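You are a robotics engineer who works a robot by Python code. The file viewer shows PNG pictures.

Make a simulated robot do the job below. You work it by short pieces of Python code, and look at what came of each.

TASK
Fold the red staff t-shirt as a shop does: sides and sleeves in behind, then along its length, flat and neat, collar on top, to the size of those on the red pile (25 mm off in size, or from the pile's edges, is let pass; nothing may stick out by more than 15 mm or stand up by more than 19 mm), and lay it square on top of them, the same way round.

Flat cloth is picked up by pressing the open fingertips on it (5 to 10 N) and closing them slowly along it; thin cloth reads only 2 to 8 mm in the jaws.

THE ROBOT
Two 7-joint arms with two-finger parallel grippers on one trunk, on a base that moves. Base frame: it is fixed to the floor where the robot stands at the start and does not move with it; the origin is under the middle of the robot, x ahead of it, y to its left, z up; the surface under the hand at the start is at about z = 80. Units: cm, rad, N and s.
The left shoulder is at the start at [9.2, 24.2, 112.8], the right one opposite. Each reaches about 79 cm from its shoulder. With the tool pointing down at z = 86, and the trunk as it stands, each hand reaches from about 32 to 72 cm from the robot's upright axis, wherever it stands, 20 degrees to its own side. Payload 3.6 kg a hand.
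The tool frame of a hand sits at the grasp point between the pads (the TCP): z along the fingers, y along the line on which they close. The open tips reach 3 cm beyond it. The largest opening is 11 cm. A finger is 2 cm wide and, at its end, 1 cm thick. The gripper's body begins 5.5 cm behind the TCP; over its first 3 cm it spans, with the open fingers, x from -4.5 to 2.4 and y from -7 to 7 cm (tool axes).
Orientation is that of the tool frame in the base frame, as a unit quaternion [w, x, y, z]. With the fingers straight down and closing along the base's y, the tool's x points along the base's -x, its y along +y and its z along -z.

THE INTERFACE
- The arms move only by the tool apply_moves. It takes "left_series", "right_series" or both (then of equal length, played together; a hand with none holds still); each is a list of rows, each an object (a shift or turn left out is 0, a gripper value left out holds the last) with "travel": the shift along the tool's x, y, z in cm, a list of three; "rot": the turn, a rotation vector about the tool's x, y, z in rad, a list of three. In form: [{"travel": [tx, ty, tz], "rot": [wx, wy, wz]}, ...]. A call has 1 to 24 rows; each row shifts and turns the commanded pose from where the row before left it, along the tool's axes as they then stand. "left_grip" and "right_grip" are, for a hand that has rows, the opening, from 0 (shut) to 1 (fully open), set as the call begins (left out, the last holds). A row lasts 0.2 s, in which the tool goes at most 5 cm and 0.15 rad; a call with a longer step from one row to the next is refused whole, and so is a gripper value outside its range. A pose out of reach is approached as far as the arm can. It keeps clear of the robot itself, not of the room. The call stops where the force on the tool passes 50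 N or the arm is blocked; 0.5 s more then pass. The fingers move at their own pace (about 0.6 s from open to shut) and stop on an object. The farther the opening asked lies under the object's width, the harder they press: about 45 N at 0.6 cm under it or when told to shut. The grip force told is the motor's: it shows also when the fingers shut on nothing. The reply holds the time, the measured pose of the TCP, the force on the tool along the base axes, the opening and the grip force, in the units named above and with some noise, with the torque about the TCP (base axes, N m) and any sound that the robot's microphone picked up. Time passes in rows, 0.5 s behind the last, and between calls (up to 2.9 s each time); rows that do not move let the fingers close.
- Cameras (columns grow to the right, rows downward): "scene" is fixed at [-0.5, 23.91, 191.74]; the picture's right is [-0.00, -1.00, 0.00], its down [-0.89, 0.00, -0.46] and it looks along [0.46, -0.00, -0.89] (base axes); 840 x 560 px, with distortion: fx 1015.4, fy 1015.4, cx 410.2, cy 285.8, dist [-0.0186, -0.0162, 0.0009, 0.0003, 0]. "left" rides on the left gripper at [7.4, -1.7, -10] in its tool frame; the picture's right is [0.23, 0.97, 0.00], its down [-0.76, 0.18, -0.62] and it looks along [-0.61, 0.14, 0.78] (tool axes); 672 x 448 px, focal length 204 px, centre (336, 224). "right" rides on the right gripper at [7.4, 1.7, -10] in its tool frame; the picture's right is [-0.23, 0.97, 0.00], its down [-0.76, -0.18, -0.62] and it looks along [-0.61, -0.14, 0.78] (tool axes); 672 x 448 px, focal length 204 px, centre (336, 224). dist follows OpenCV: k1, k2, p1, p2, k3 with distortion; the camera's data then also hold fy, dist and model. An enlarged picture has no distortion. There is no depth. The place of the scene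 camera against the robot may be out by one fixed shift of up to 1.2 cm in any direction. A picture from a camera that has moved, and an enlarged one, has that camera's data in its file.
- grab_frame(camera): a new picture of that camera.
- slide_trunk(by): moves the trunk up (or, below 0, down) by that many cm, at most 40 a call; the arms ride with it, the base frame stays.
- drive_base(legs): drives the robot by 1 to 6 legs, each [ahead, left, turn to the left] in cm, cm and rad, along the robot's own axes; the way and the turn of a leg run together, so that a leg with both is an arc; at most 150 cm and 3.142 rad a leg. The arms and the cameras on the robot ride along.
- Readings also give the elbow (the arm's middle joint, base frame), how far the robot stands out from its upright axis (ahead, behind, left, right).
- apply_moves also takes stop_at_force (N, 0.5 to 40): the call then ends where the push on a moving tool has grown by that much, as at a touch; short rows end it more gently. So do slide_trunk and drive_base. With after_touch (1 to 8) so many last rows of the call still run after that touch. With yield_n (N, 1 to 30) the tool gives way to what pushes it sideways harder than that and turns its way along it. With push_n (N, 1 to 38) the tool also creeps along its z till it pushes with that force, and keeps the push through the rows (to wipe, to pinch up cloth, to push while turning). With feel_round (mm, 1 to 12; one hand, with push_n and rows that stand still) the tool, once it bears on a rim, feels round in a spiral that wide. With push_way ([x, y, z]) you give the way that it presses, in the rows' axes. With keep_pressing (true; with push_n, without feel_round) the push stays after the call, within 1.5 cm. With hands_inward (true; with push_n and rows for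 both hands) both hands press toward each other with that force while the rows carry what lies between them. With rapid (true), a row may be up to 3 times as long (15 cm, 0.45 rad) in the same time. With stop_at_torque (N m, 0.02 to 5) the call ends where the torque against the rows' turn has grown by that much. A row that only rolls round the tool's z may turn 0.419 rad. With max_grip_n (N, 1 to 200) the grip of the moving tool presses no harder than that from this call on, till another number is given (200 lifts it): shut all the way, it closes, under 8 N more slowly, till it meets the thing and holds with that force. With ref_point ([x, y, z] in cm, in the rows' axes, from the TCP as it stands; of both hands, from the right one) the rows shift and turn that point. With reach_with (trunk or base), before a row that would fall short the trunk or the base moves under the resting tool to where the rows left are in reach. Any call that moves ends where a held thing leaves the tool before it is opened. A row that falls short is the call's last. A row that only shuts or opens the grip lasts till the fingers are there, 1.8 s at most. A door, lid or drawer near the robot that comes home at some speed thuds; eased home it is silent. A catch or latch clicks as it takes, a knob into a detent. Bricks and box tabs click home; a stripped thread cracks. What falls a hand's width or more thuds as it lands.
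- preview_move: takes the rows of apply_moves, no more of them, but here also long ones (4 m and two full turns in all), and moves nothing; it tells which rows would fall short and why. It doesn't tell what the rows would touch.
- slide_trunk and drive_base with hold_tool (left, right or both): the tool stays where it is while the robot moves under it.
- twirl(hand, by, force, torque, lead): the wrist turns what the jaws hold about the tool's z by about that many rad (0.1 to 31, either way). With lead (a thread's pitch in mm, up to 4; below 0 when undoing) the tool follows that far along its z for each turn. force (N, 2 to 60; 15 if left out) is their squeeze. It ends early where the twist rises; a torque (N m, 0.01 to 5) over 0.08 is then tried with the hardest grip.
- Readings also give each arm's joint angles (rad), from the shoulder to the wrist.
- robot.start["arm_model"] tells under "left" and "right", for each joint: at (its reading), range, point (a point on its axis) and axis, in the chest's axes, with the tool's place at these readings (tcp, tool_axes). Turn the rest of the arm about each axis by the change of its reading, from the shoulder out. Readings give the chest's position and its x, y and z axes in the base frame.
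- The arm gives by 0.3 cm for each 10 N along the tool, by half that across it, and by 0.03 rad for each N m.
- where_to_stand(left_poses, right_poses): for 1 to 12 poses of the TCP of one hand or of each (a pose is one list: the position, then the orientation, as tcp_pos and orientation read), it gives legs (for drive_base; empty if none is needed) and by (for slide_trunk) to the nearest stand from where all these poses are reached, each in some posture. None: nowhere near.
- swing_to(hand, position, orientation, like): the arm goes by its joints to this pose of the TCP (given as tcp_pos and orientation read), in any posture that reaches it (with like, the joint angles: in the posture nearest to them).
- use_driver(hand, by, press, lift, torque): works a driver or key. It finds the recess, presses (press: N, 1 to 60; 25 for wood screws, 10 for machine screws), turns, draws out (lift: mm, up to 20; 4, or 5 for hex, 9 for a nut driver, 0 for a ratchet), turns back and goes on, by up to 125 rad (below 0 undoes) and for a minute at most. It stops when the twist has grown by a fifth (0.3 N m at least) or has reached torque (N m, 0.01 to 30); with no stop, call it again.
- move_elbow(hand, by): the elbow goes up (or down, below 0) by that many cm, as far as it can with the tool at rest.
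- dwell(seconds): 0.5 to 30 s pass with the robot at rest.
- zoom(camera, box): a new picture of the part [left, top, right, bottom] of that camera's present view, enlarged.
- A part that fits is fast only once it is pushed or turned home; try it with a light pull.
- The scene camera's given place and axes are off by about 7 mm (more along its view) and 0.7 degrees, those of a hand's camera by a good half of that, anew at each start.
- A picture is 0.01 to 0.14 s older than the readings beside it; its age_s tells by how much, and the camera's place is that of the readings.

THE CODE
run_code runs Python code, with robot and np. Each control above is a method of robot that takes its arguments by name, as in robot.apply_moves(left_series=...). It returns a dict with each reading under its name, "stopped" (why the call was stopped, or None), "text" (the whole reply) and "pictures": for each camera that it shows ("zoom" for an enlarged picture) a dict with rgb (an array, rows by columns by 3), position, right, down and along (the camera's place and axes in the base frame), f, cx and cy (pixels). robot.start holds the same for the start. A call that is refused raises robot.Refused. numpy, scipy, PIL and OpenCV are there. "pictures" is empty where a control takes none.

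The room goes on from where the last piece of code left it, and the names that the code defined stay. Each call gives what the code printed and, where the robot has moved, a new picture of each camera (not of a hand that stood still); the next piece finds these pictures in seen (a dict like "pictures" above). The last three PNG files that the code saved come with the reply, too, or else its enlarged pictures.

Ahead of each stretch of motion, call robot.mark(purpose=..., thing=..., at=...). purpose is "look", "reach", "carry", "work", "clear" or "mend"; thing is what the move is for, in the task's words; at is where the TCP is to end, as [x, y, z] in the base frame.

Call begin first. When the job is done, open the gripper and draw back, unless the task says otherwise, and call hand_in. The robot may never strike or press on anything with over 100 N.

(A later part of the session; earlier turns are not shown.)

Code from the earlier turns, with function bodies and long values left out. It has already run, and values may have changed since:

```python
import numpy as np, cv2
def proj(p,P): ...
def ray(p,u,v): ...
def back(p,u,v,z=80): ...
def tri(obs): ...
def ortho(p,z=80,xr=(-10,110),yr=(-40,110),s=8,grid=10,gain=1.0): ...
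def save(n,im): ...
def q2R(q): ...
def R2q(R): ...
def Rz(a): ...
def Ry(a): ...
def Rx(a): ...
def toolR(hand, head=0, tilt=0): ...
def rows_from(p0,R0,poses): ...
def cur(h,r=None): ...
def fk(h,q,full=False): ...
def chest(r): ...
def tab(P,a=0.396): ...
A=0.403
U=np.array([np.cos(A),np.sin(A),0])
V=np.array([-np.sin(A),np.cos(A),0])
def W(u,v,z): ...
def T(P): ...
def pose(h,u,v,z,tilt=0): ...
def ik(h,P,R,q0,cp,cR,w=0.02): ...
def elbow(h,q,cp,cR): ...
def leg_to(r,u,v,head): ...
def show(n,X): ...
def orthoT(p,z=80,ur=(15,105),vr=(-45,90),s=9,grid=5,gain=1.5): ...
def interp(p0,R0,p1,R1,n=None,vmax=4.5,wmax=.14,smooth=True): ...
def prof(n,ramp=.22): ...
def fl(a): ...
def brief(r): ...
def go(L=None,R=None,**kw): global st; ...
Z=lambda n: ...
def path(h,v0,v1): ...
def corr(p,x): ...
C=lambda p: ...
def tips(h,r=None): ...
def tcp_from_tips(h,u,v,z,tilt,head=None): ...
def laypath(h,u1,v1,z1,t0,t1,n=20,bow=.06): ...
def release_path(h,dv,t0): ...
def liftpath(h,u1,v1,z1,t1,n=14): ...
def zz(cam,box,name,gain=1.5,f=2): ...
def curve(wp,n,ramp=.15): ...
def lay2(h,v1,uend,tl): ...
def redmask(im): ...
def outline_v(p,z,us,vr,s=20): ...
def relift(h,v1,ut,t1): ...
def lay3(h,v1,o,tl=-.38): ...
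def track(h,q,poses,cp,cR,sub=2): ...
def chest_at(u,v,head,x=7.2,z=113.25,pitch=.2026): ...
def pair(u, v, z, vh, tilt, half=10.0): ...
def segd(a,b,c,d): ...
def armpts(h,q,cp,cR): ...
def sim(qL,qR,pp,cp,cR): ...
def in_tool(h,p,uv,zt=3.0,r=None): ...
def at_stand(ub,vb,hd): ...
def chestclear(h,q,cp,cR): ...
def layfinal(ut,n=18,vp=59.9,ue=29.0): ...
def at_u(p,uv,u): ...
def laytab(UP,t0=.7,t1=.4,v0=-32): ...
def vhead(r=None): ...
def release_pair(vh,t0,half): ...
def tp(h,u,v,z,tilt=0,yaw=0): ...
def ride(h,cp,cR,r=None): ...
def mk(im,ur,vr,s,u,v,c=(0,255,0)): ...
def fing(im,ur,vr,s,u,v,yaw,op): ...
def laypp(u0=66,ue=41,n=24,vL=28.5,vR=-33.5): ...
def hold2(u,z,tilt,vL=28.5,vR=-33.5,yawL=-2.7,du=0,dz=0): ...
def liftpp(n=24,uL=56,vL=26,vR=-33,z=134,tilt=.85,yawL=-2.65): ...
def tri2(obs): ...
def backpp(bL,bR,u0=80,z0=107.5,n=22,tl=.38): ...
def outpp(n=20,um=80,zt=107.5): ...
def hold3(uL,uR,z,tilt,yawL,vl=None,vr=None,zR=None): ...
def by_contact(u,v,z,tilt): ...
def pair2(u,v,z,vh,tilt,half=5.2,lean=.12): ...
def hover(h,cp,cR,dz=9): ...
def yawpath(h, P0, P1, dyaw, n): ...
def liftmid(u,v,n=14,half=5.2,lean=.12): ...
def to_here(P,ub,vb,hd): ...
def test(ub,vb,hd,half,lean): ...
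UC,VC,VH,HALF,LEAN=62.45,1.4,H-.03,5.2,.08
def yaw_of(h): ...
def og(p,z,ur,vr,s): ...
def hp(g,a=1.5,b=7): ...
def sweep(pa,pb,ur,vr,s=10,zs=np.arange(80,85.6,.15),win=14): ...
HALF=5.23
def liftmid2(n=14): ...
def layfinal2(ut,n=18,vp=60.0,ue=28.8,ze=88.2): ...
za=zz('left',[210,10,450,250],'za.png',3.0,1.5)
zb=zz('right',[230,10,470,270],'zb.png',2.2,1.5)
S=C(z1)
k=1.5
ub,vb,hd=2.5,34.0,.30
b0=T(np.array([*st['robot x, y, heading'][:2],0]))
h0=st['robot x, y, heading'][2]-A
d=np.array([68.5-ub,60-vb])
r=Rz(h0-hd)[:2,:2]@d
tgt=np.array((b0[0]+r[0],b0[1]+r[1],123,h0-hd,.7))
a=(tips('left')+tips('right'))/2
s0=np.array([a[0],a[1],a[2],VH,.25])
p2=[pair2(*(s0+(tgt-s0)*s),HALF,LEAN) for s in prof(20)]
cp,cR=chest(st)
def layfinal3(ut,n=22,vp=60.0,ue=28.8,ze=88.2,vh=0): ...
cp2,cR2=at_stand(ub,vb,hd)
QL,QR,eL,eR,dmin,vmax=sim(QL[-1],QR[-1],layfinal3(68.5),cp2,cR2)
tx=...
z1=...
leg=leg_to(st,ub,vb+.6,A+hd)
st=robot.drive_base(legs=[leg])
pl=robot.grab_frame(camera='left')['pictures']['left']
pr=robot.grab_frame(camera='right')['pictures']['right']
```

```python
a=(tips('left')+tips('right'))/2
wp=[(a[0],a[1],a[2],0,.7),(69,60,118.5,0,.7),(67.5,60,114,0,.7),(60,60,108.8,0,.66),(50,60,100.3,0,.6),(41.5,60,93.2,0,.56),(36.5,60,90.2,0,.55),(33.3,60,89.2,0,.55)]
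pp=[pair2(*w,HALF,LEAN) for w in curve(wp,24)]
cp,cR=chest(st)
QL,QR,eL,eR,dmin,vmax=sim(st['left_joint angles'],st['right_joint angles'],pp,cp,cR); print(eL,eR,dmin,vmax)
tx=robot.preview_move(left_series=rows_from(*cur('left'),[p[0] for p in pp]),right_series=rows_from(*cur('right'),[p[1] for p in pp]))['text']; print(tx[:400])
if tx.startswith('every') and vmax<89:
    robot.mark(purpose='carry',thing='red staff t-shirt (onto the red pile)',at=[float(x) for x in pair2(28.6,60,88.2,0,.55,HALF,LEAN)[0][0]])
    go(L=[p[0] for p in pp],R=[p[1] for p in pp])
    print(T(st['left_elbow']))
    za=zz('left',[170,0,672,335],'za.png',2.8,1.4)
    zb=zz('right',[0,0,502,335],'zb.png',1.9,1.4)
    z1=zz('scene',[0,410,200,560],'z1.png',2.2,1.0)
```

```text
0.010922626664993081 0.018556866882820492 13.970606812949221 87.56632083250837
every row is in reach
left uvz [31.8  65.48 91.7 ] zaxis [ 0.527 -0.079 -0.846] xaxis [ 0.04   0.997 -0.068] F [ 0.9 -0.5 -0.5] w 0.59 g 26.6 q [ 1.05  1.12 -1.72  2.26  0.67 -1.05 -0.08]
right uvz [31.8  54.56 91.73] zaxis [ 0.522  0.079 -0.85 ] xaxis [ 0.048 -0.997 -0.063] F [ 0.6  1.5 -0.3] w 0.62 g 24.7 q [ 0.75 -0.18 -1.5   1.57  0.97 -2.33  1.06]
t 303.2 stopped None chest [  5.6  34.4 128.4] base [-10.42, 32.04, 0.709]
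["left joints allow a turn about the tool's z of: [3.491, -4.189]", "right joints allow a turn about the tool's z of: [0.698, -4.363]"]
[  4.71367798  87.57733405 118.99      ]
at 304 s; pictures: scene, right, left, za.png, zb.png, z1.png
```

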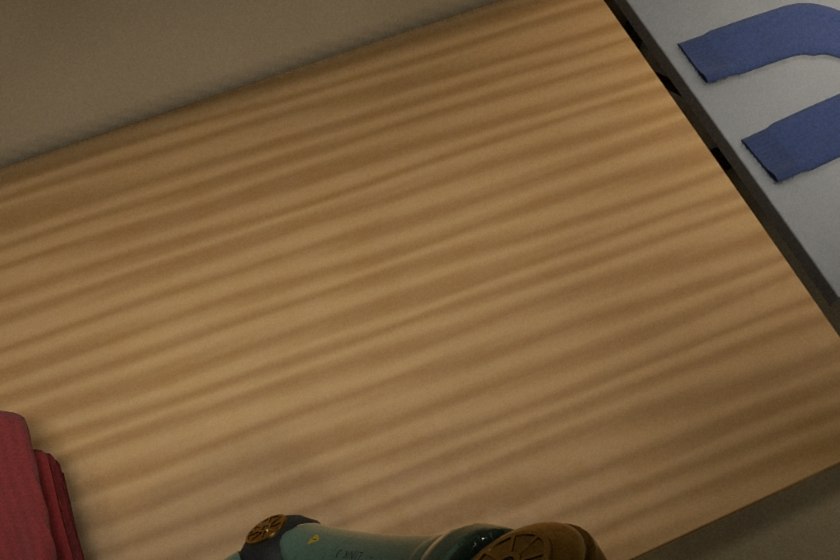

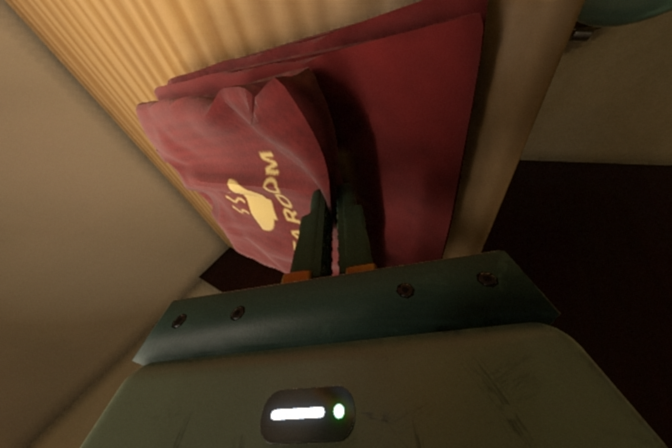

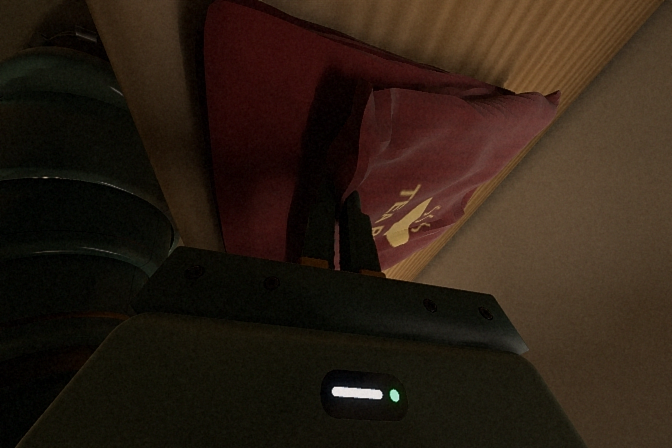

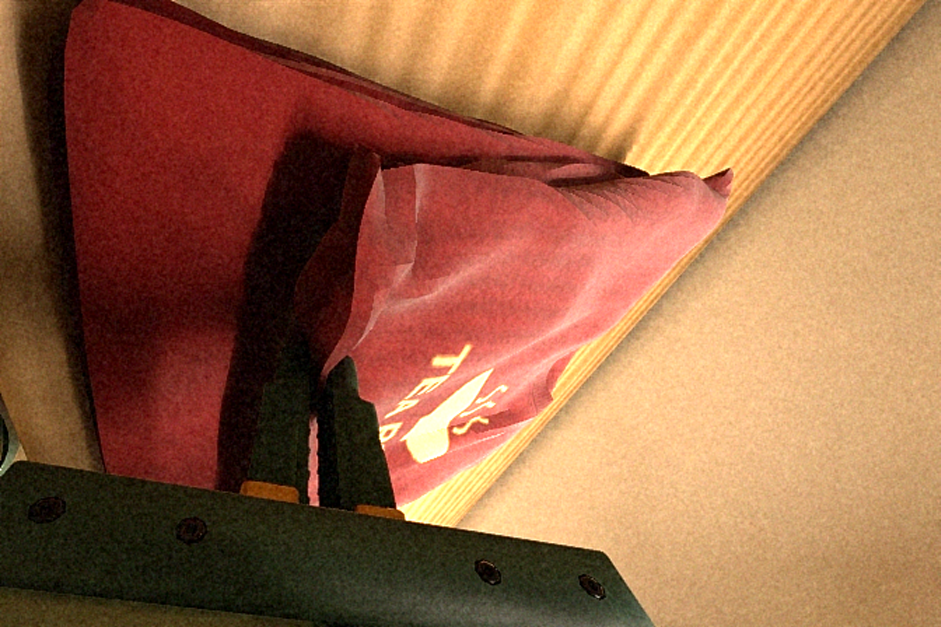

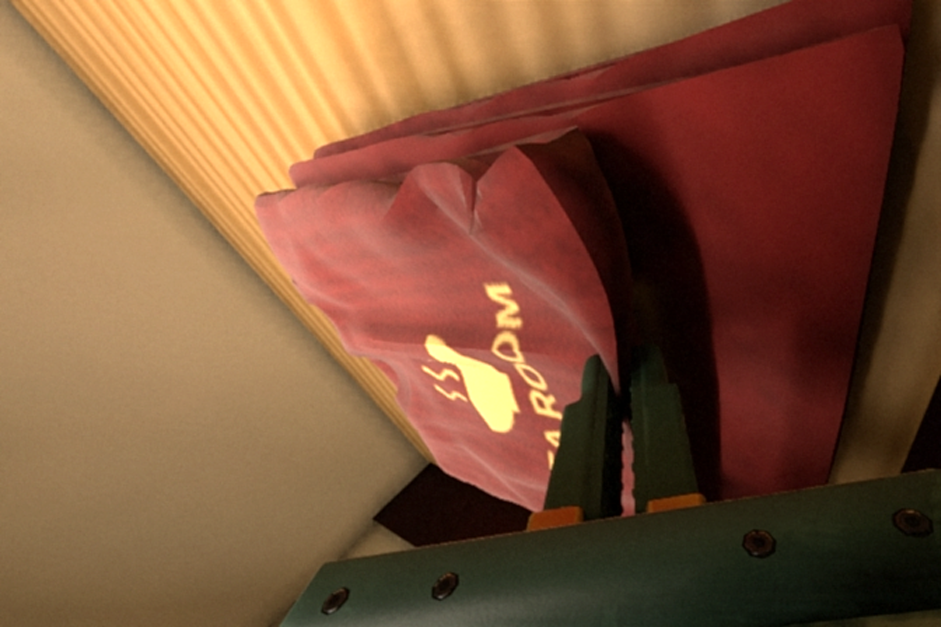

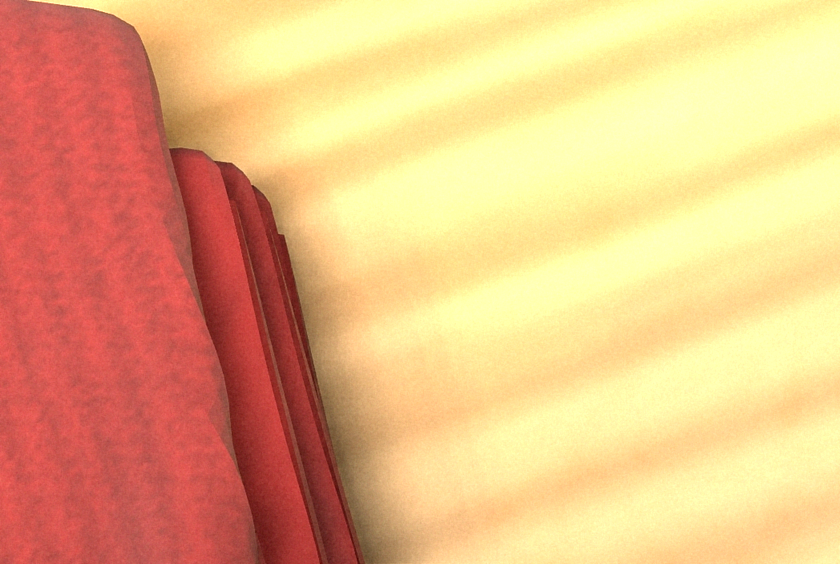

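```python
k=1.4
print('bowl left corner',tri2([(za,492/k,369/k),(zb,505/k,432/k)]))
print('bowl right corner',tri2([(za,415/k,463/k),(zb,430/k,336/k)]))
print('cams',T(np.array(za['position'])),T(np.array(zb['position'])))
ur,vr=(22,72),(42,80)
save('ol.png',orthoT(za,88.3,ur,vr,18,grid=2,gain=2.8));save('or.png',orthoT(zb,88.3,ur,vr,18,grid=2,gain=1.9))
zz_,sc=sweep(za,zb,(34,64),(48,74),zs=np.arange(85,93,.15),win=10)
print('      ',' '.join('%5d'%v for v in range(72,48,-2)))
for u in range(62,34,-2):
    print(u,'  ',' '.join(('%5.1f'%zz_[int((64-u)*10),int((74-v)*10)] if sc[int((64-u)*10),int((74-v)*10)]>.5 else '    .') for v in range(72,48,-2)))
```

```text
bowl left corner (array([46.1336159 , 62.94641219, 89.37835324]), [0.46, 0.46])
bowl right corner (array([45.15002957, 54.3789665 , 89.73396395]), [0.24, 0.24])
cams [25.31072587 73.54547679 98.84      ] [25.43033023 46.41511935 98.85      ]
          72    70    68    66    64    62    60    58    56    54    52    50
62        .     .     .     .  90.0  90.0  89.8  90.0  87.6  89.7  89.7  89.2
60        .  85.3     .     .     .     .     .     .     .  88.9  90.0  89.5
58     89.7     .     .  88.8     .     .     .     .  89.1  89.1  90.4     .
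56     89.8     .     .  88.8  90.9  85.5     .  88.9  88.9  89.1  89.1     .
54        .     .     .  88.9  88.9  91.2     .  90.4  90.4  89.2     .     .
52        .     .  89.2  89.1  89.1     .     .     .  90.4  89.1     .  87.0
50        .     .     .  89.2     .     .     .     .     .     .     .     .
48        .  90.1  92.2  92.2     .     .  92.1     .     .     .     .     .
46        .     .     .  92.4  89.5  89.5  92.7  91.9     .  89.8     .     .
44        .     .     .  92.4     .  89.7  89.7     .     .     .     .     .
42        .     .     .     .     .     .     .     .     .     .     .     .
40        .     .     .     .  91.5  91.3     .     .     .     .  91.6     .
38        .     .     .  92.4     .  86.4  86.5     .     .     .     .     .
36        .  92.4     .     .     .     .  86.5     .     .     .     .     .
at 304 s; pictures: ol.png, or.png
```

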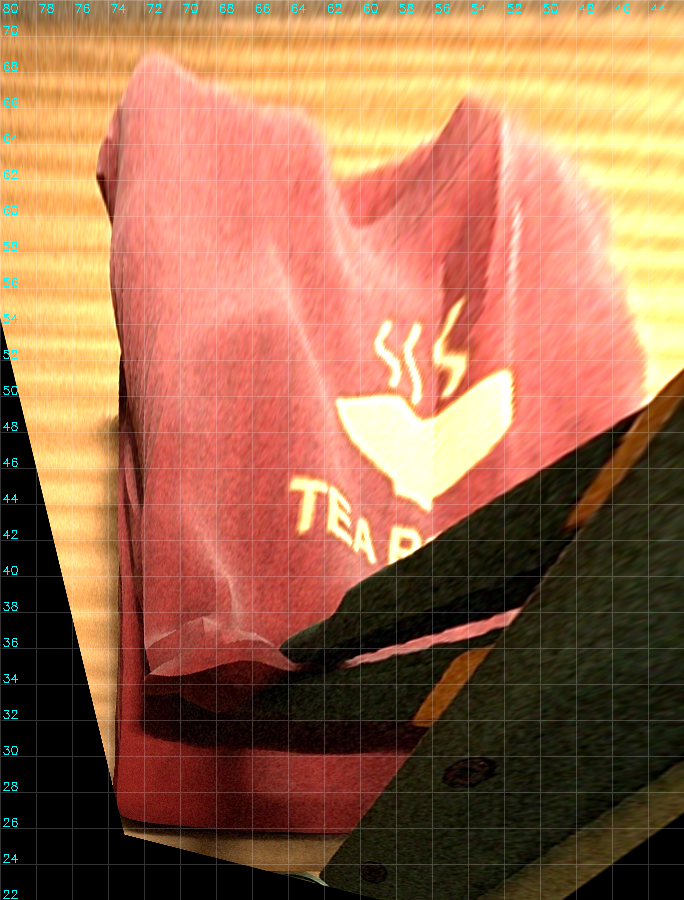

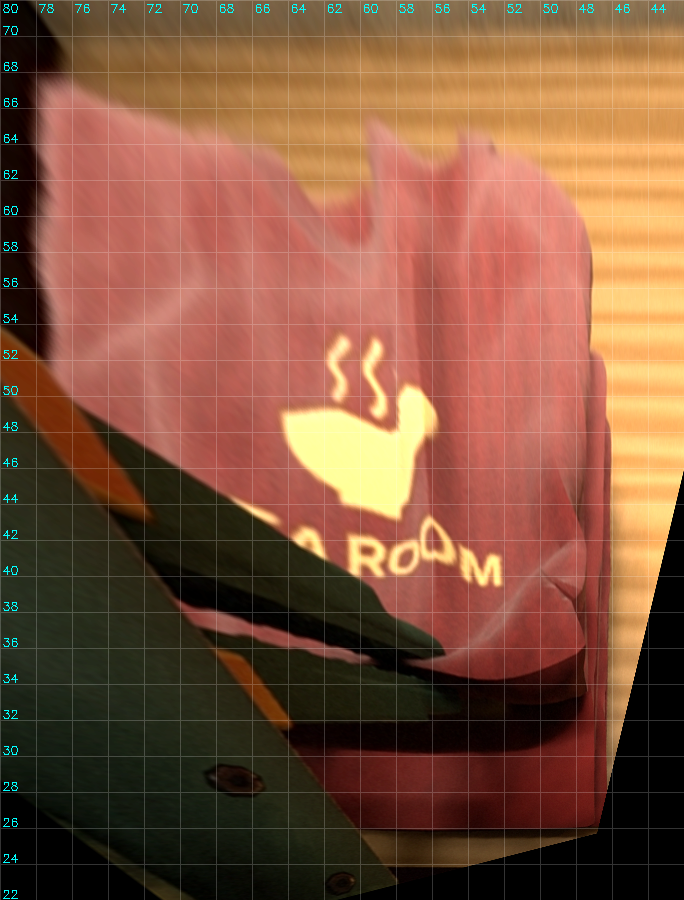

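```python
a=(tips('left')+tips('right'))/2
wp=[(a[0],a[1],a[2],0,.55),(31,59.9,88.6,0,.55),(28.6,59.85,88.2,0,.55)]
pp=[pair2(*w,HALF,LEAN) for w in curve(wp,7,.25)]
cp,cR=chest(st)
QL,QR,eL,eR,dmin,vmax=sim(st['left_joint angles'],st['right_joint angles'],pp,cp,cR); print(eL,eR,dmin,vmax)
tx=robot.preview_move(left_series=rows_from(*cur('left'),[p[0] for p in pp]),right_series=rows_from(*cur('right'),[p[1] for p in pp]))['text']; print(tx[:400])
if tx.startswith('every') and vmax<89.5:
    go(L=[p[0] for p in pp],R=[p[1] for p in pp])
    za=zz('left',[240,20,620,300],'za.png',2.8,1.4)
    zb=zz('right',[60,20,440,300],'zb.png',1.9,1.4)
    z1=zz('scene',[0,410,200,560],'z1.png',1.8,1.0)
```

```text
0.0199965091317515 0.015280507528225157 13.973806320230814 87.96443481396602
every row is in reach
left uvz [27.01 65.3  90.82] zaxis [ 0.518 -0.082 -0.851] xaxis [ 0.048  0.997 -0.067] F [ 1.  -0.1  0.4] w 0.59 g 27.1 q [ 0.96  1.21 -1.75  2.35  0.52 -1.05 -0.03]
right uvz [26.96 54.43 90.74] zaxis [ 0.519  0.083 -0.85 ] xaxis [ 0.038 -0.997 -0.074] F [0.8 0.9 0. ] w 0.62 g 24.6 q [ 0.65 -0.22 -1.56  1.59  0.94 -2.41  1.17]
t 308.3 stopped None chest [  5.6  34.4 128.4] base [-10.42, 32.04, 0.709]
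["left joints allow a turn about the tool's z of: [3.316, -4.363]", "right joints allow a turn about the tool's z of: [0.0, -4.538]"]
at 309 s; pictures: scene, right, left, za.png, zb.png, z1.png
```

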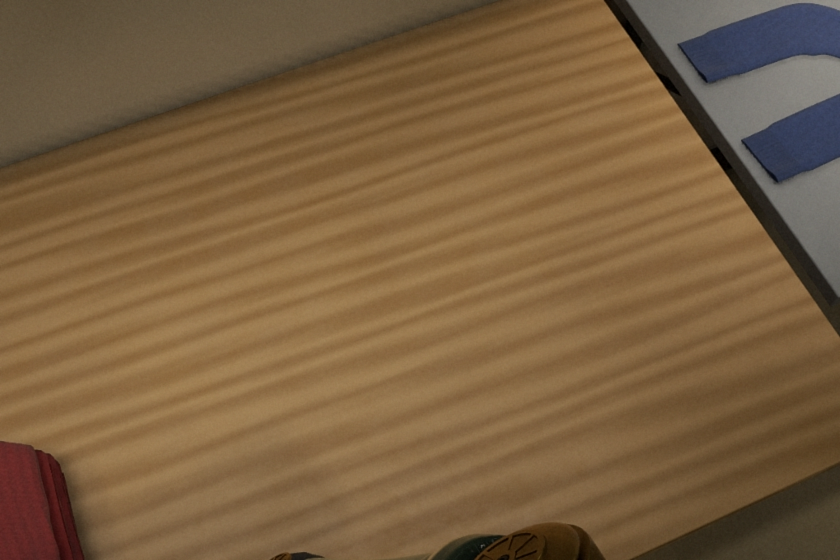

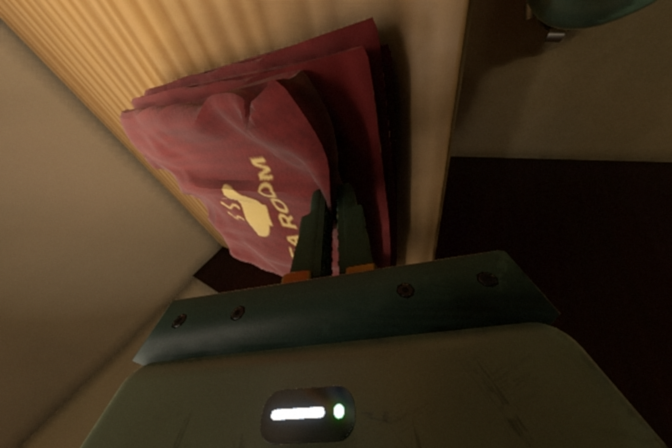

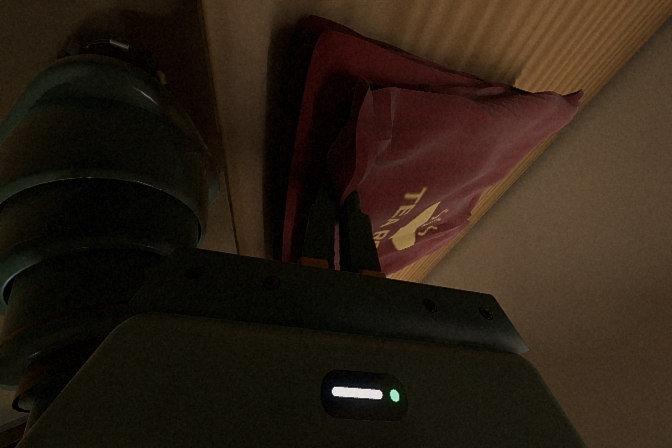

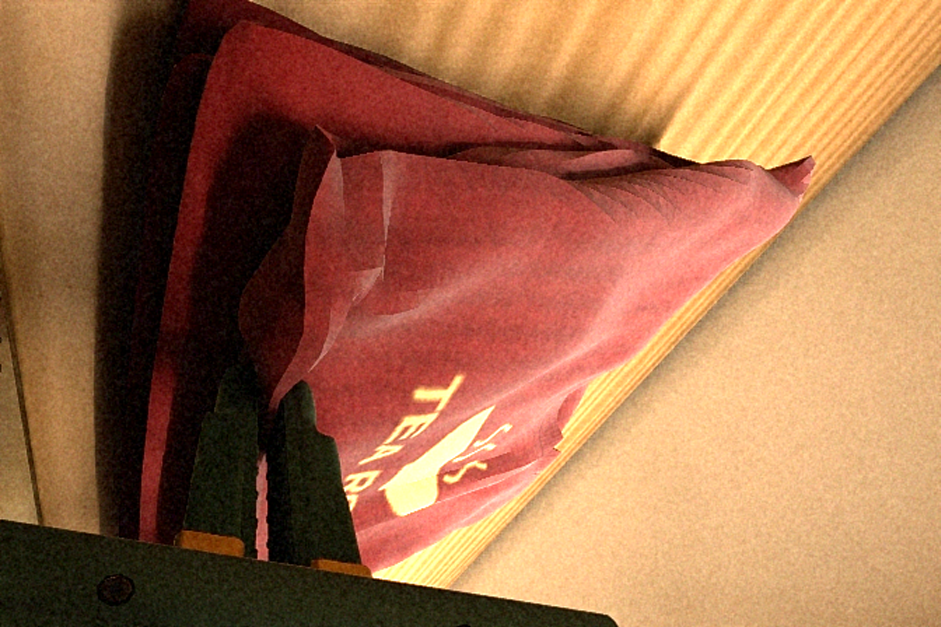

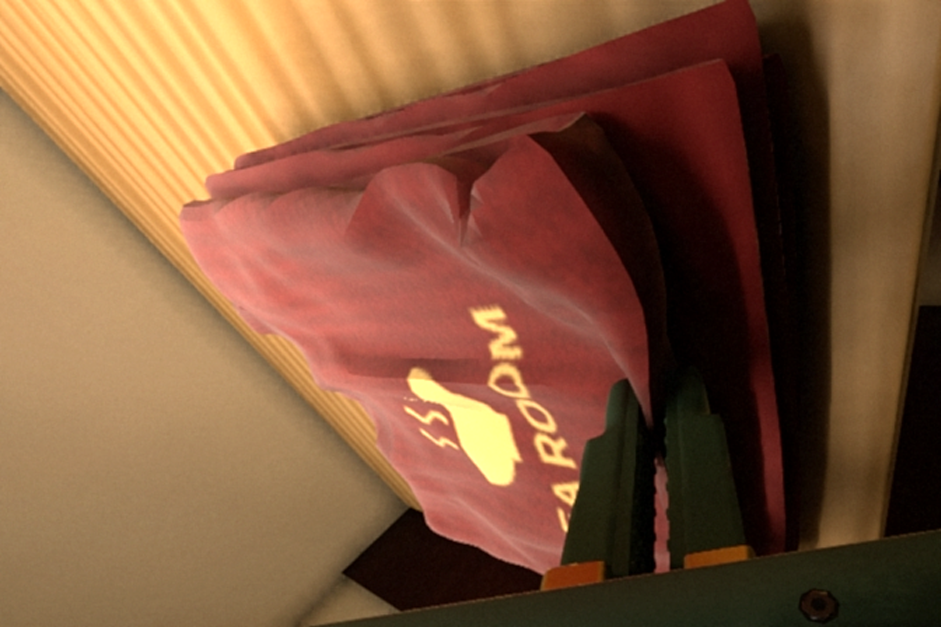

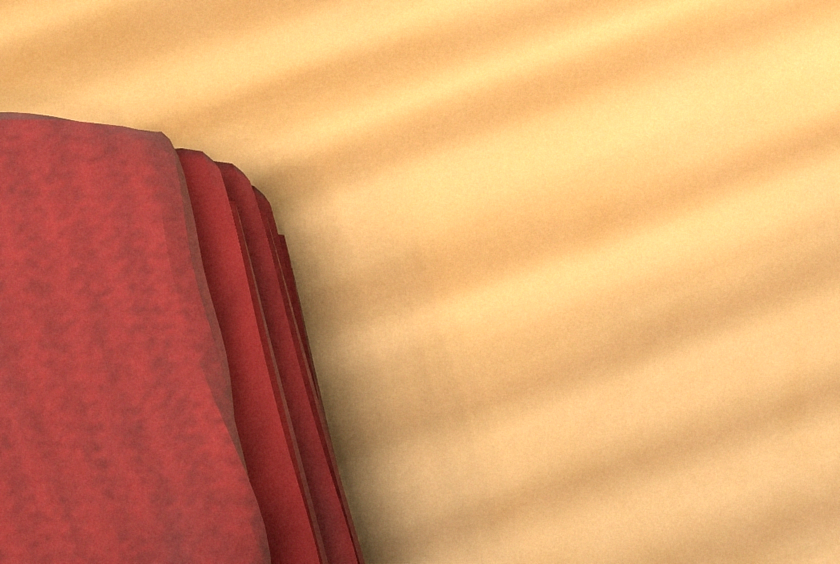

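```python
k=1.4
print('bowl left corner',tri2([(za,494/k,406/k),(zb,500/k,485/k)]))
print('bowl right corner',tri2([(za,397/k,516/k),(zb,413/k,369/k)]))
print('right collar tip',tri2([(za,560/k,451/k),(zb,278/k,336/k)]))
print('right shoulder',tri2([(C(z1),165,133),(zb,184/k,204/k)]))
print('pile right shoulder',tri2([(C(z1),205,153),(zb,209/k,176/k)]))
print('cams',T(np.array(za['position'])),T(np.array(zb['position'])))
ur,vr=(22,68),(42,80)
save('ol.png',orthoT(za,88.0,ur,vr,18,grid=2,gain=2.8));save('or.png',orthoT(zb,88.0,ur,vr,18,grid=2,gain=1.9))
```

```text
bowl left corner (array([41.53745065, 62.80392708, 89.40023927]), [0.36, 0.36])
bowl right corner (array([40.49271529, 54.33125012, 89.45662767]), [0.14, 0.14])
right collar tip (array([58.4085816 , 54.76148953, 88.91086704]), [0.55, 0.55])
right shoulder (array([58.6113848 , 46.79086279, 87.24175061]), [0.3, 0.3])
pile right shoulder (array([58.42619828, 46.15219253, 85.31220791]), [0.16, 0.16])
cams [20.66540073 73.38437308 98.05      ] [20.54341163 46.24830633 97.77      ]
at 309 s; pictures: ol.png, or.png
```

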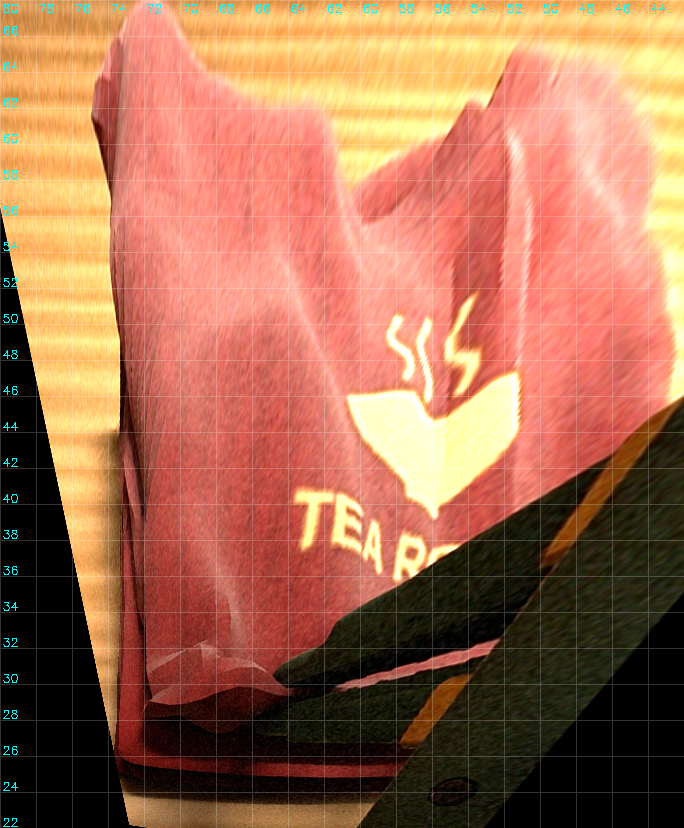

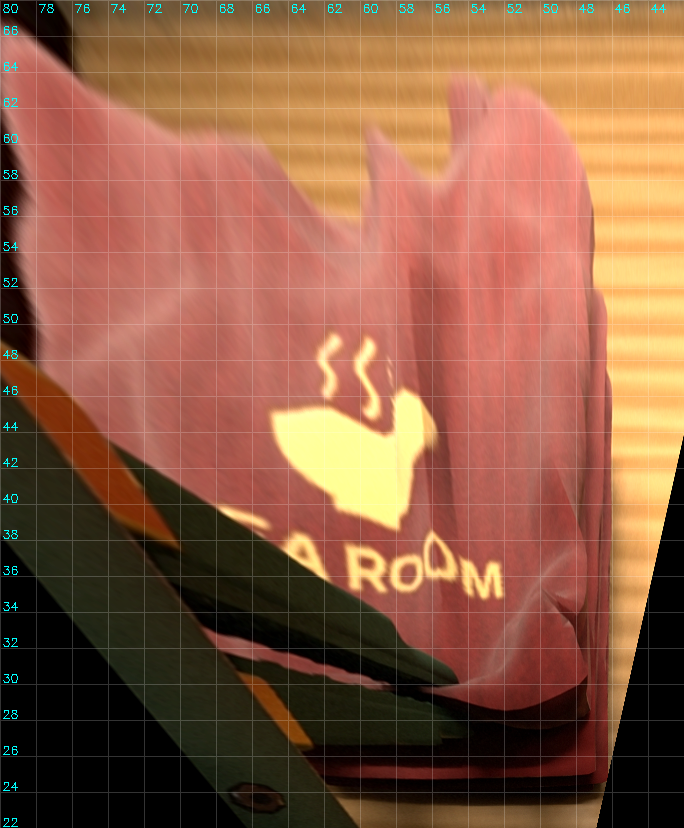

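```python
a=(tips('left')+tips('right'))/2; t0=.55
wp=[(0,0,t0),(-.1,.1,t0),(-.4,.4,t0),(-1.2,1.5,t0*.95),(-2.0,3.4,t0*.88),(-1.8,5.8,t0*.78),(-.3,8,t0*.68),(2.5,9.6,t0*.58),(6,10.6,t0*.5),(9.2,11.1,t0*.44),(11.4,11.3,t0*.4),(12.3,11.3,t0*.38)]
pp=[pair2(a[0]+x,a[1],a[2]+z,0,t,HALF+.6*min(1,max(0,(i-4)/6)),LEAN) for i,(x,z,t) in enumerate(wp)]
cp,cR=chest(st)
QL,QR,eL,eR,dmin,vmax=sim(st['left_joint angles'],st['right_joint angles'],pp,cp,cR); print(eL,eR,dmin,vmax)
tx=robot.preview_move(left_series=rows_from(*cur('left'),[p[0] for p in pp]),right_series=rows_from(*cur('right'),[p[1] for p in pp]))['text']; print(tx[:400])
if tx.startswith('every') and vmax<90.3:
    robot.mark(purpose='clear',thing='red staff t-shirt',at=[float(x) for x in pp[-1][0][0]])
    go(L=[p[0] for p in pp],R=[p[1] for p in pp],left_grip=4.2/11,right_grip=4.2/11)
    za=zz('left',[120,0,560,300],'za.png',2.8,1.4)
    zb=zz('right',[112,0,552,300],'zb.png',1.9,1.4)
    z1=zz('scene',[0,410,200,560],'z1.png',1.8,1.0)
```

```text
0.0067170980288661026 1.1464935381142656 13.974519213851421 88.8509435310632
every row is in reach
left uvz [ 40.28  66.04 102.42] zaxis [ 0.205 -0.084 -0.975] xaxis [ 0.012  0.996 -0.083] F [ 0.3  0.7 -0.5] w 4.21 g 0.1 q [ 1.45  0.89 -1.57  1.97  1.75 -1.52 -0.33]
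right uvz [ 40.27  53.68 102.51] zaxis [ 0.209  0.08  -0.975] xaxis [ 0.015 -0.997 -0.078] F [-0.1  0.   0.2] w 4.21 g 0.2 q [ 1.26 -0.02 -1.39  1.59  1.69 -2.14  0.97]
t 313.1 stopped None chest [  5.6  34.4 128.4] base [-10.42, 32.04, 0.709]
["left joints allow a turn about the tool's z of: [2.618, -3.316]", "right joints allow a turn about the tool's z of: [2.094, -4.014]"]
at 313 s; pictures: scene, right, left, za.png, zb.png, z1.png
```

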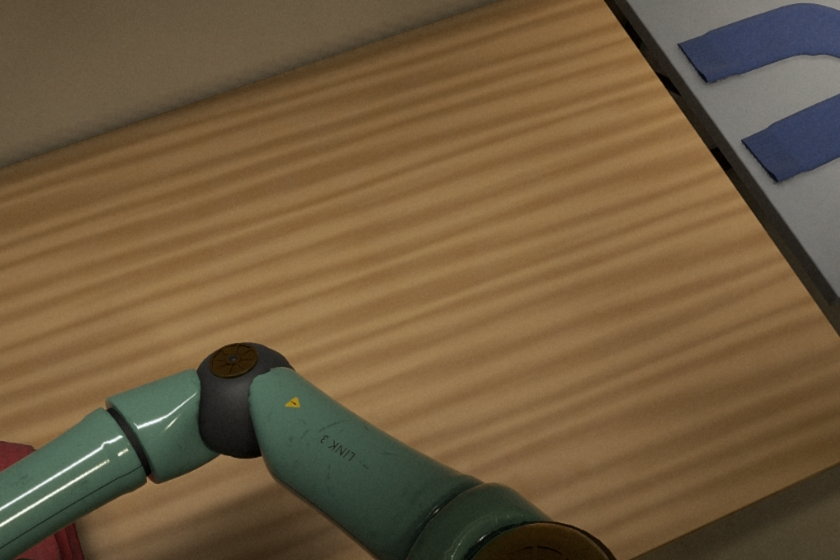

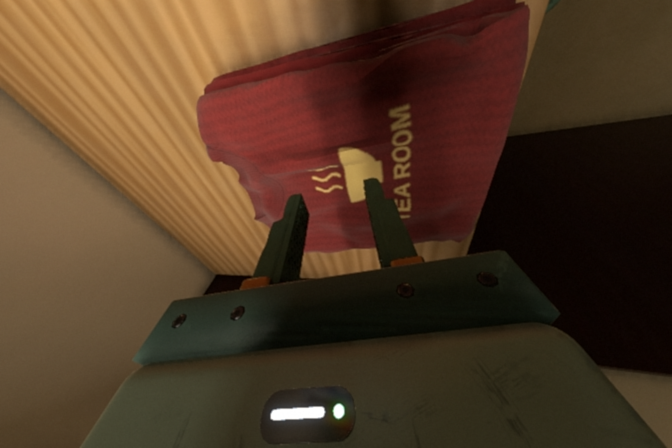

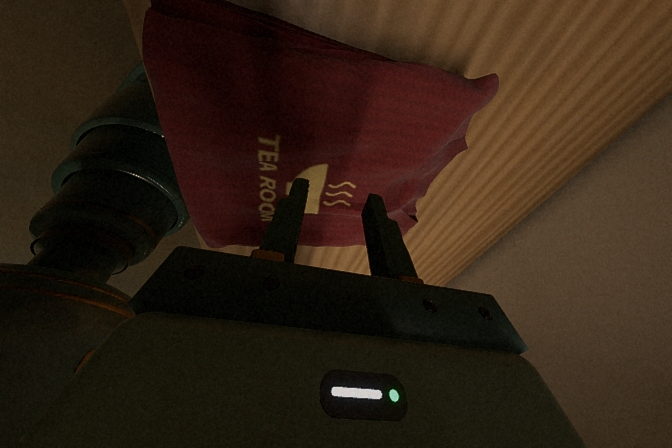

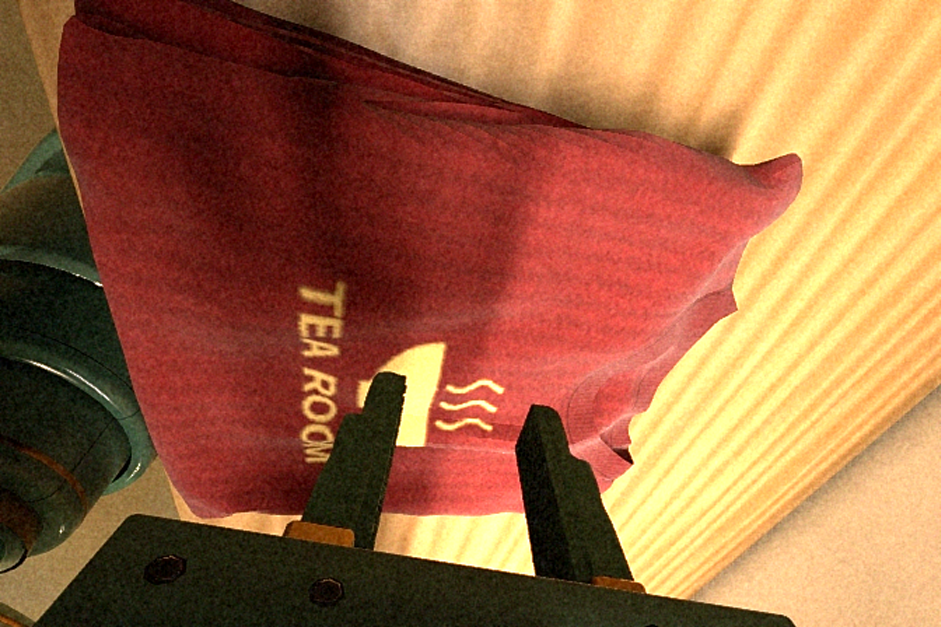

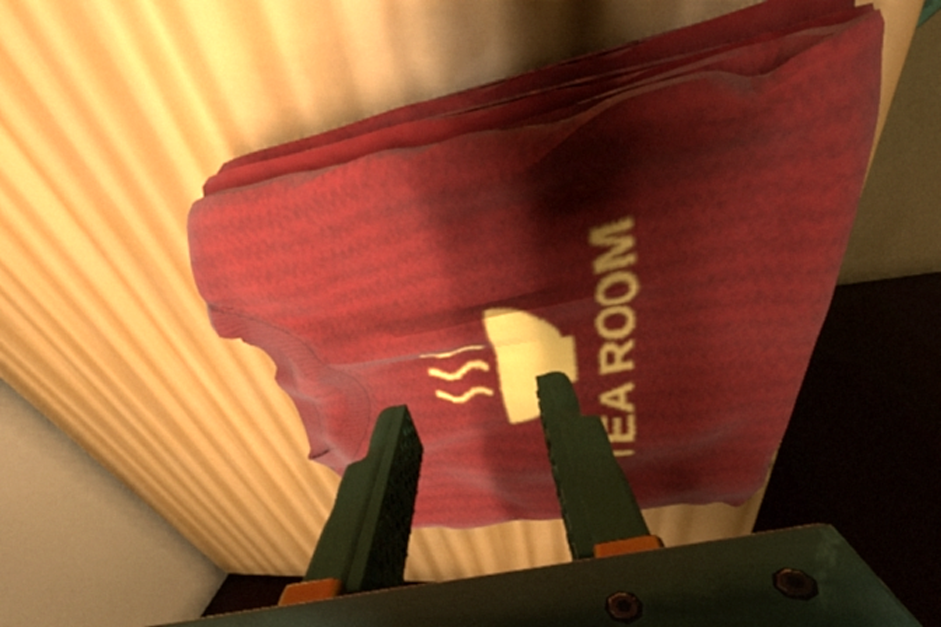

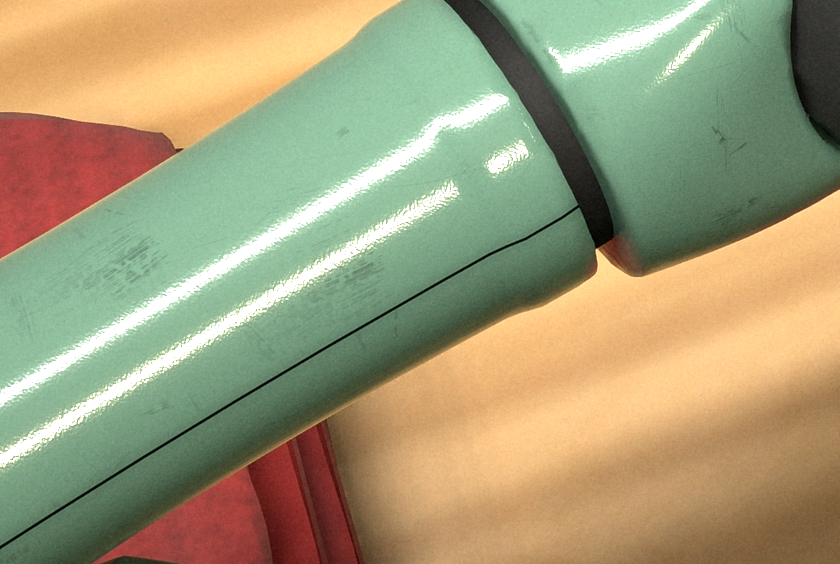

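```python
def avg(cam,box,n=6):
    ps=[robot.zoom(camera=cam,box=box)['pictures']['zoom'] for _ in range(n)]
    p=dict(ps[-1]); p['rgb']=np.mean([q['rgb'].astype(np.float32) for q in ps],0); return p
def mosaic(cam,boxes,n=4): return [avg(cam,b,n) for b in boxes]
PL=avg('left',[130,0,520,270]); PR=avg('right',[170,0,560,270])
print(PL['rgb'].shape,T(np.array(PL['position'])),T(np.array(PR['position'])))
ur,vr=(22,68),(42,80)
save('ol.png',orthoT(PL,88.3,ur,vr,20,grid=2,gain=3.0));save('or.png',orthoT(PR,88.3,ur,vr,20,grid=2,gain=2.0))
ur2,vr2=(24,64),(44,76)
zz_,sc=sweep(PL,PR,ur2,vr2,zs=np.arange(85,92.5,.12),win=11)
print('      ',' '.join('%5d'%v for v in range(74,45,-2)))
for u in range(62,25,-2):
    print(u,'  ',' '.join(('%5.1f'%zz_[int((ur2[1]-u)*10),int((vr2[1]-v)*10)] if sc[int((ur2[1]-u)*10),int((vr2[1]-v)*10)]>.4 else '    .') for v in range(74,45,-2)))
```

```text
(448, 672, 3) [ 36.63216882  74.14333084 111.28      ] [ 36.54971267  45.54458259 111.3       ]
          74    72    70    68    66    64    62    60    58    56    54    52    50    48    46
62        .  85.6     .  87.4  87.3  86.9  86.3  85.0  85.0     .  89.0  88.7     .     .     .
60        .     .     .     .  87.3  86.9  86.9  87.6  87.6  88.7  88.8     .     .     .     .
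58        .     .     .     .  91.2     .  87.9  89.1  87.6  88.0     .     .     .     .     .
56        .  91.5     .  91.2  91.5     .     .  89.3     .     .  92.2     .     .     .     .
54        .     .     .     .     .     .     .     .     .     .  92.1  92.1     .     .     .
52        .     .     .     .     .     .  87.3     .     .     .     .     .     .     .     .
50     89.1     .     .     .     .     .     .     .     .     .     .     .     .     .  88.0
48     89.0  89.1  86.8  85.4     .     .     .  88.1  88.2     .     .     .     .  87.4  88.2
46     88.8  88.8  88.8  88.1  87.9  85.0  89.6  89.6  89.4  90.5  88.5  88.8     .     .  88.2
44     88.7  88.7  88.4  90.2  91.2  89.6  89.6  88.2  90.5  90.5  89.7  89.7  90.6  88.2  88.2
42     91.7     .  90.9     .     .  89.4  89.6  90.6  91.7  89.8  89.8  89.7  90.6     .     .
40     92.0     .     .     .     .  89.4  92.4  91.6  92.4     .     .     .     .     .     .
38     92.1     .     .     .     .  89.6     .  91.2     .     .     .     .     .     .  92.3
36     92.3  90.8  89.8  90.5  90.5  90.5  92.4  89.1  91.2     .     .  88.6  88.6     .  92.4
34     91.4     .  91.0  90.6  90.5  90.5  92.4  89.0     .     .     .  88.6     .     .  90.4
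32     91.2  91.2  89.6  90.0  90.8     .  91.7  90.6  88.8  87.9  89.7  88.7  90.5  90.4  90.4
30     91.1  91.1     .     .  90.5  91.1  90.9  89.9  87.9  86.7  87.8     .  90.4  90.3  90.3
28     91.1     .     .     .  87.5  86.2  86.1  86.1  85.8     .     .     .  90.3  90.2  90.3
26        .     .     .     .  85.0  85.0  85.0  85.0  85.0     .     .     .     .  90.2  90.2
at 313 s; pictures: ol.png, or.png
```

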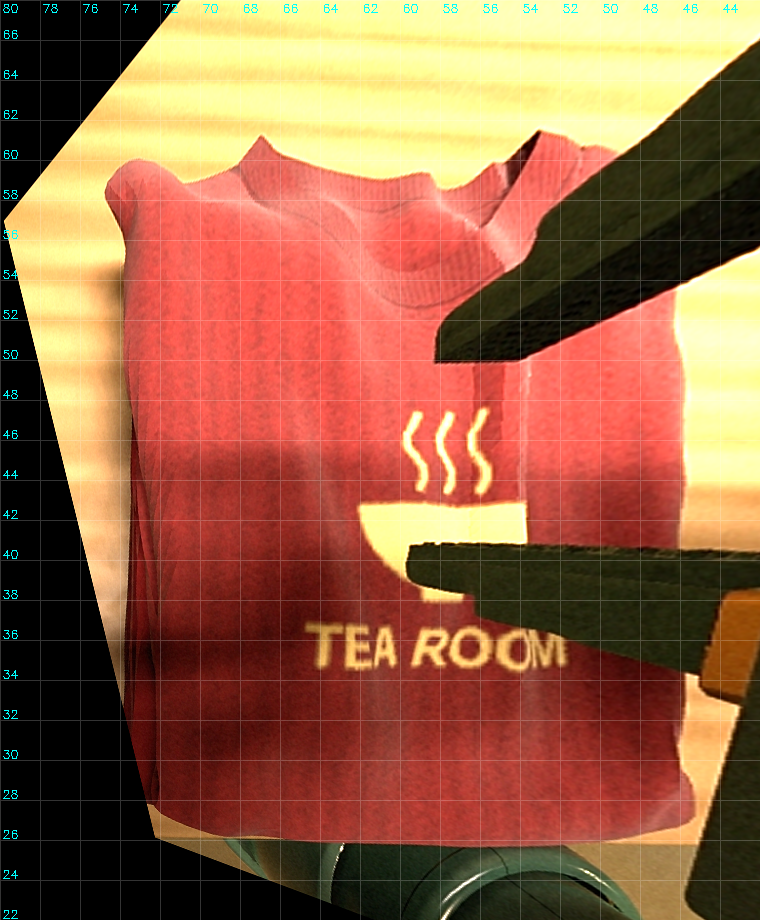

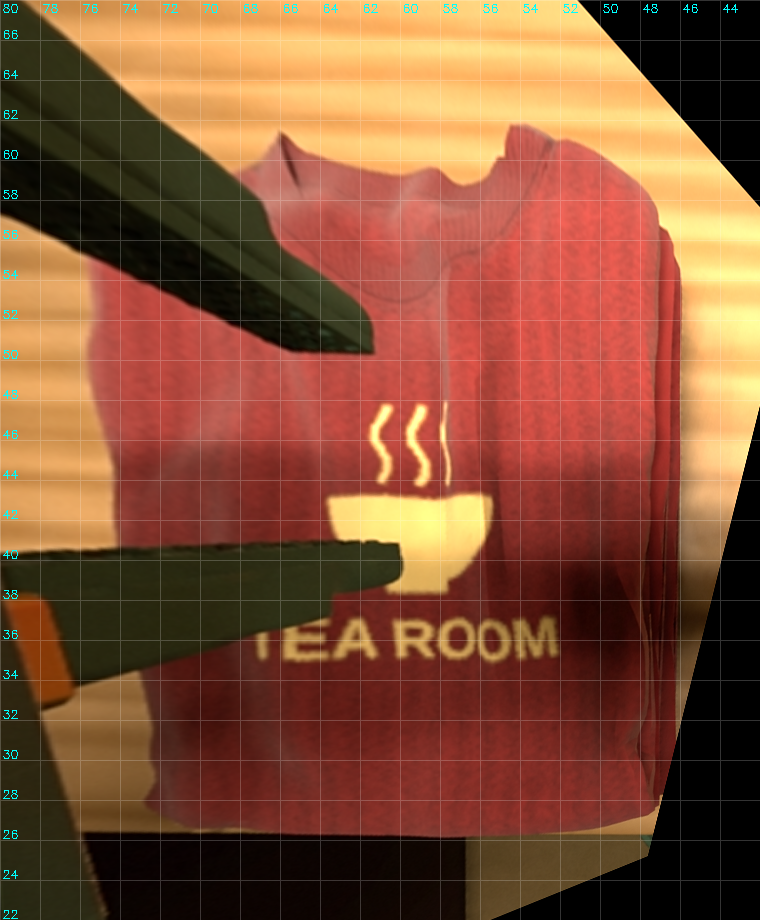

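```python
def tiles(cam,ur=(24,64),vr=(44,77),n=3,w=135,h=90):
    p=robot.grab_frame(camera=cam)['pictures'][cam]
    g=np.array([W(u,v,z) for u in np.arange(ur[0],ur[1]+.1,1) for v in np.arange(vr[0],vr[1]+.1,1) for z in (86,90)])
    uv=proj(p,g); uv=uv[np.isfinite(uv).all(1)]; uv=uv[(uv[:,0]>0)&(uv[:,0]<672)&(uv[:,1]>0)&(uv[:,1]<300)]
    x0,y0=np.floor(uv.min(0));x1,y1=np.ceil(uv.max(0)); out=[]
    for x in np.arange(x0,x1-8,w-20):
        for y in np.arange(y0,y1-8,h-16):
            x=min(x,672-w)
            if ((uv[:,0]>x+8)&(uv[:,0]<x+w-8)&(uv[:,1]>y+6)&(uv[:,1]<y+h-6)).sum()>8:
                out.append(avg(cam,[int(x),int(y),int(x+w),int(y+h)],n))
    for t in out:
        r=t['rgb']; red=(r[...,0]>1.45*r[...,1])|((r[...,0]>1.05*r[...,1])&(r[...,0]>60))
        t['g']=cv2.GaussianBlur(np.log(r[...,0]+.3*r[...,1]+4),(0,0),1.5); t['m']=cv2.GaussianBlur((r[...,0]>1.5*r[...,1]).astype(np.float32),(0,0),3)
    return out
def omos(ts,Zm,ur,vr,s):
    Hh=int((ur[1]-ur[0])*s);Wd=int((vr[1]-vr[0])*s)
    X=ur[1]-(np.arange(Hh)+.5)/s; Y=vr[1]-(np.arange(Wd)+.5)/s
    XX,YY=np.meshgrid(X,Y,indexing='ij'); P=XX[...,None]*U+YY[...,None]*V; P[...,2]=Zm
    acc=np.zeros((Hh,Wd),np.float32);wt=np.zeros((Hh,Wd),np.float32)+1e-6;mm=np.zeros((Hh,Wd),np.float32)
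    for t in ts:
        d=P-np.array(t['position']); zc=d@np.array(t['along'])
        x=(t['cx']+t['f']*(d@np.array(t['right']))/zc).astype(np.float32);y=(t['cy']+t['f']*(d@np.array(t['down']))/zc).astype(np.float32)
        hh,ww=t['g'].shape; w_=np.clip(np.minimum(np.minimum(x,ww-1-x),np.minimum(y,hh-1-y)),0,60)*(zc>0)
        if w_.max()<=0: continue
        acc+=w_*cv2.remap(t['g'],x,y,cv2.INTER_LINEAR);mm+=w_*cv2.remap(t['m'],x,y,cv2.INTER_LINEAR);wt+=w_
    return acc/wt,mm/wt
def hmap(TL,TR,ur=(24,64),vr=(44,77),s=14,zs=np.arange(85,92.01,.08),win=8,a=1.0,b=3.5,du=0):
    sc=[];G=lambda x:cv2.GaussianBlur(x,(0,0),win)
    def f(ts,z,sh):
        g,m=omos(ts,z,(ur[0]+sh,ur[1]+sh),vr,s); x=cv2.GaussianBlur(g,(0,0),a)-cv2.GaussianBlur(g,(0,0),b)
        x=x/np.sqrt(cv2.GaussianBlur(x*x,(0,0),5)+1e-7); return x*(m>.7)
    for z in zs:
        A_=f(TL,z,-du/2);B_=f(TR,z,du/2); sc.append(G(A_*B_))
    return np.array(sc),zs
import time; t0_=time.time()
TL=tiles('left');TR=tiles('right'); print(len(TL),len(TR),time.time()-t0_)
gl,_=omos(TL,89.2,(24,64),(44,77),20);gr,_=omos(TR,89.2,(24,64),(44,77),20)
nz=lambda g:np.clip(128+900*(g-cv2.GaussianBlur(g,(0,0),12)),0,255).astype(np.uint8)
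save('m.png',np.dstack([np.hstack([nz(gl),nz(gr)])]*3))
```

```text
15 16 22.397960901260376
at 313 s; pictures: m.png
```

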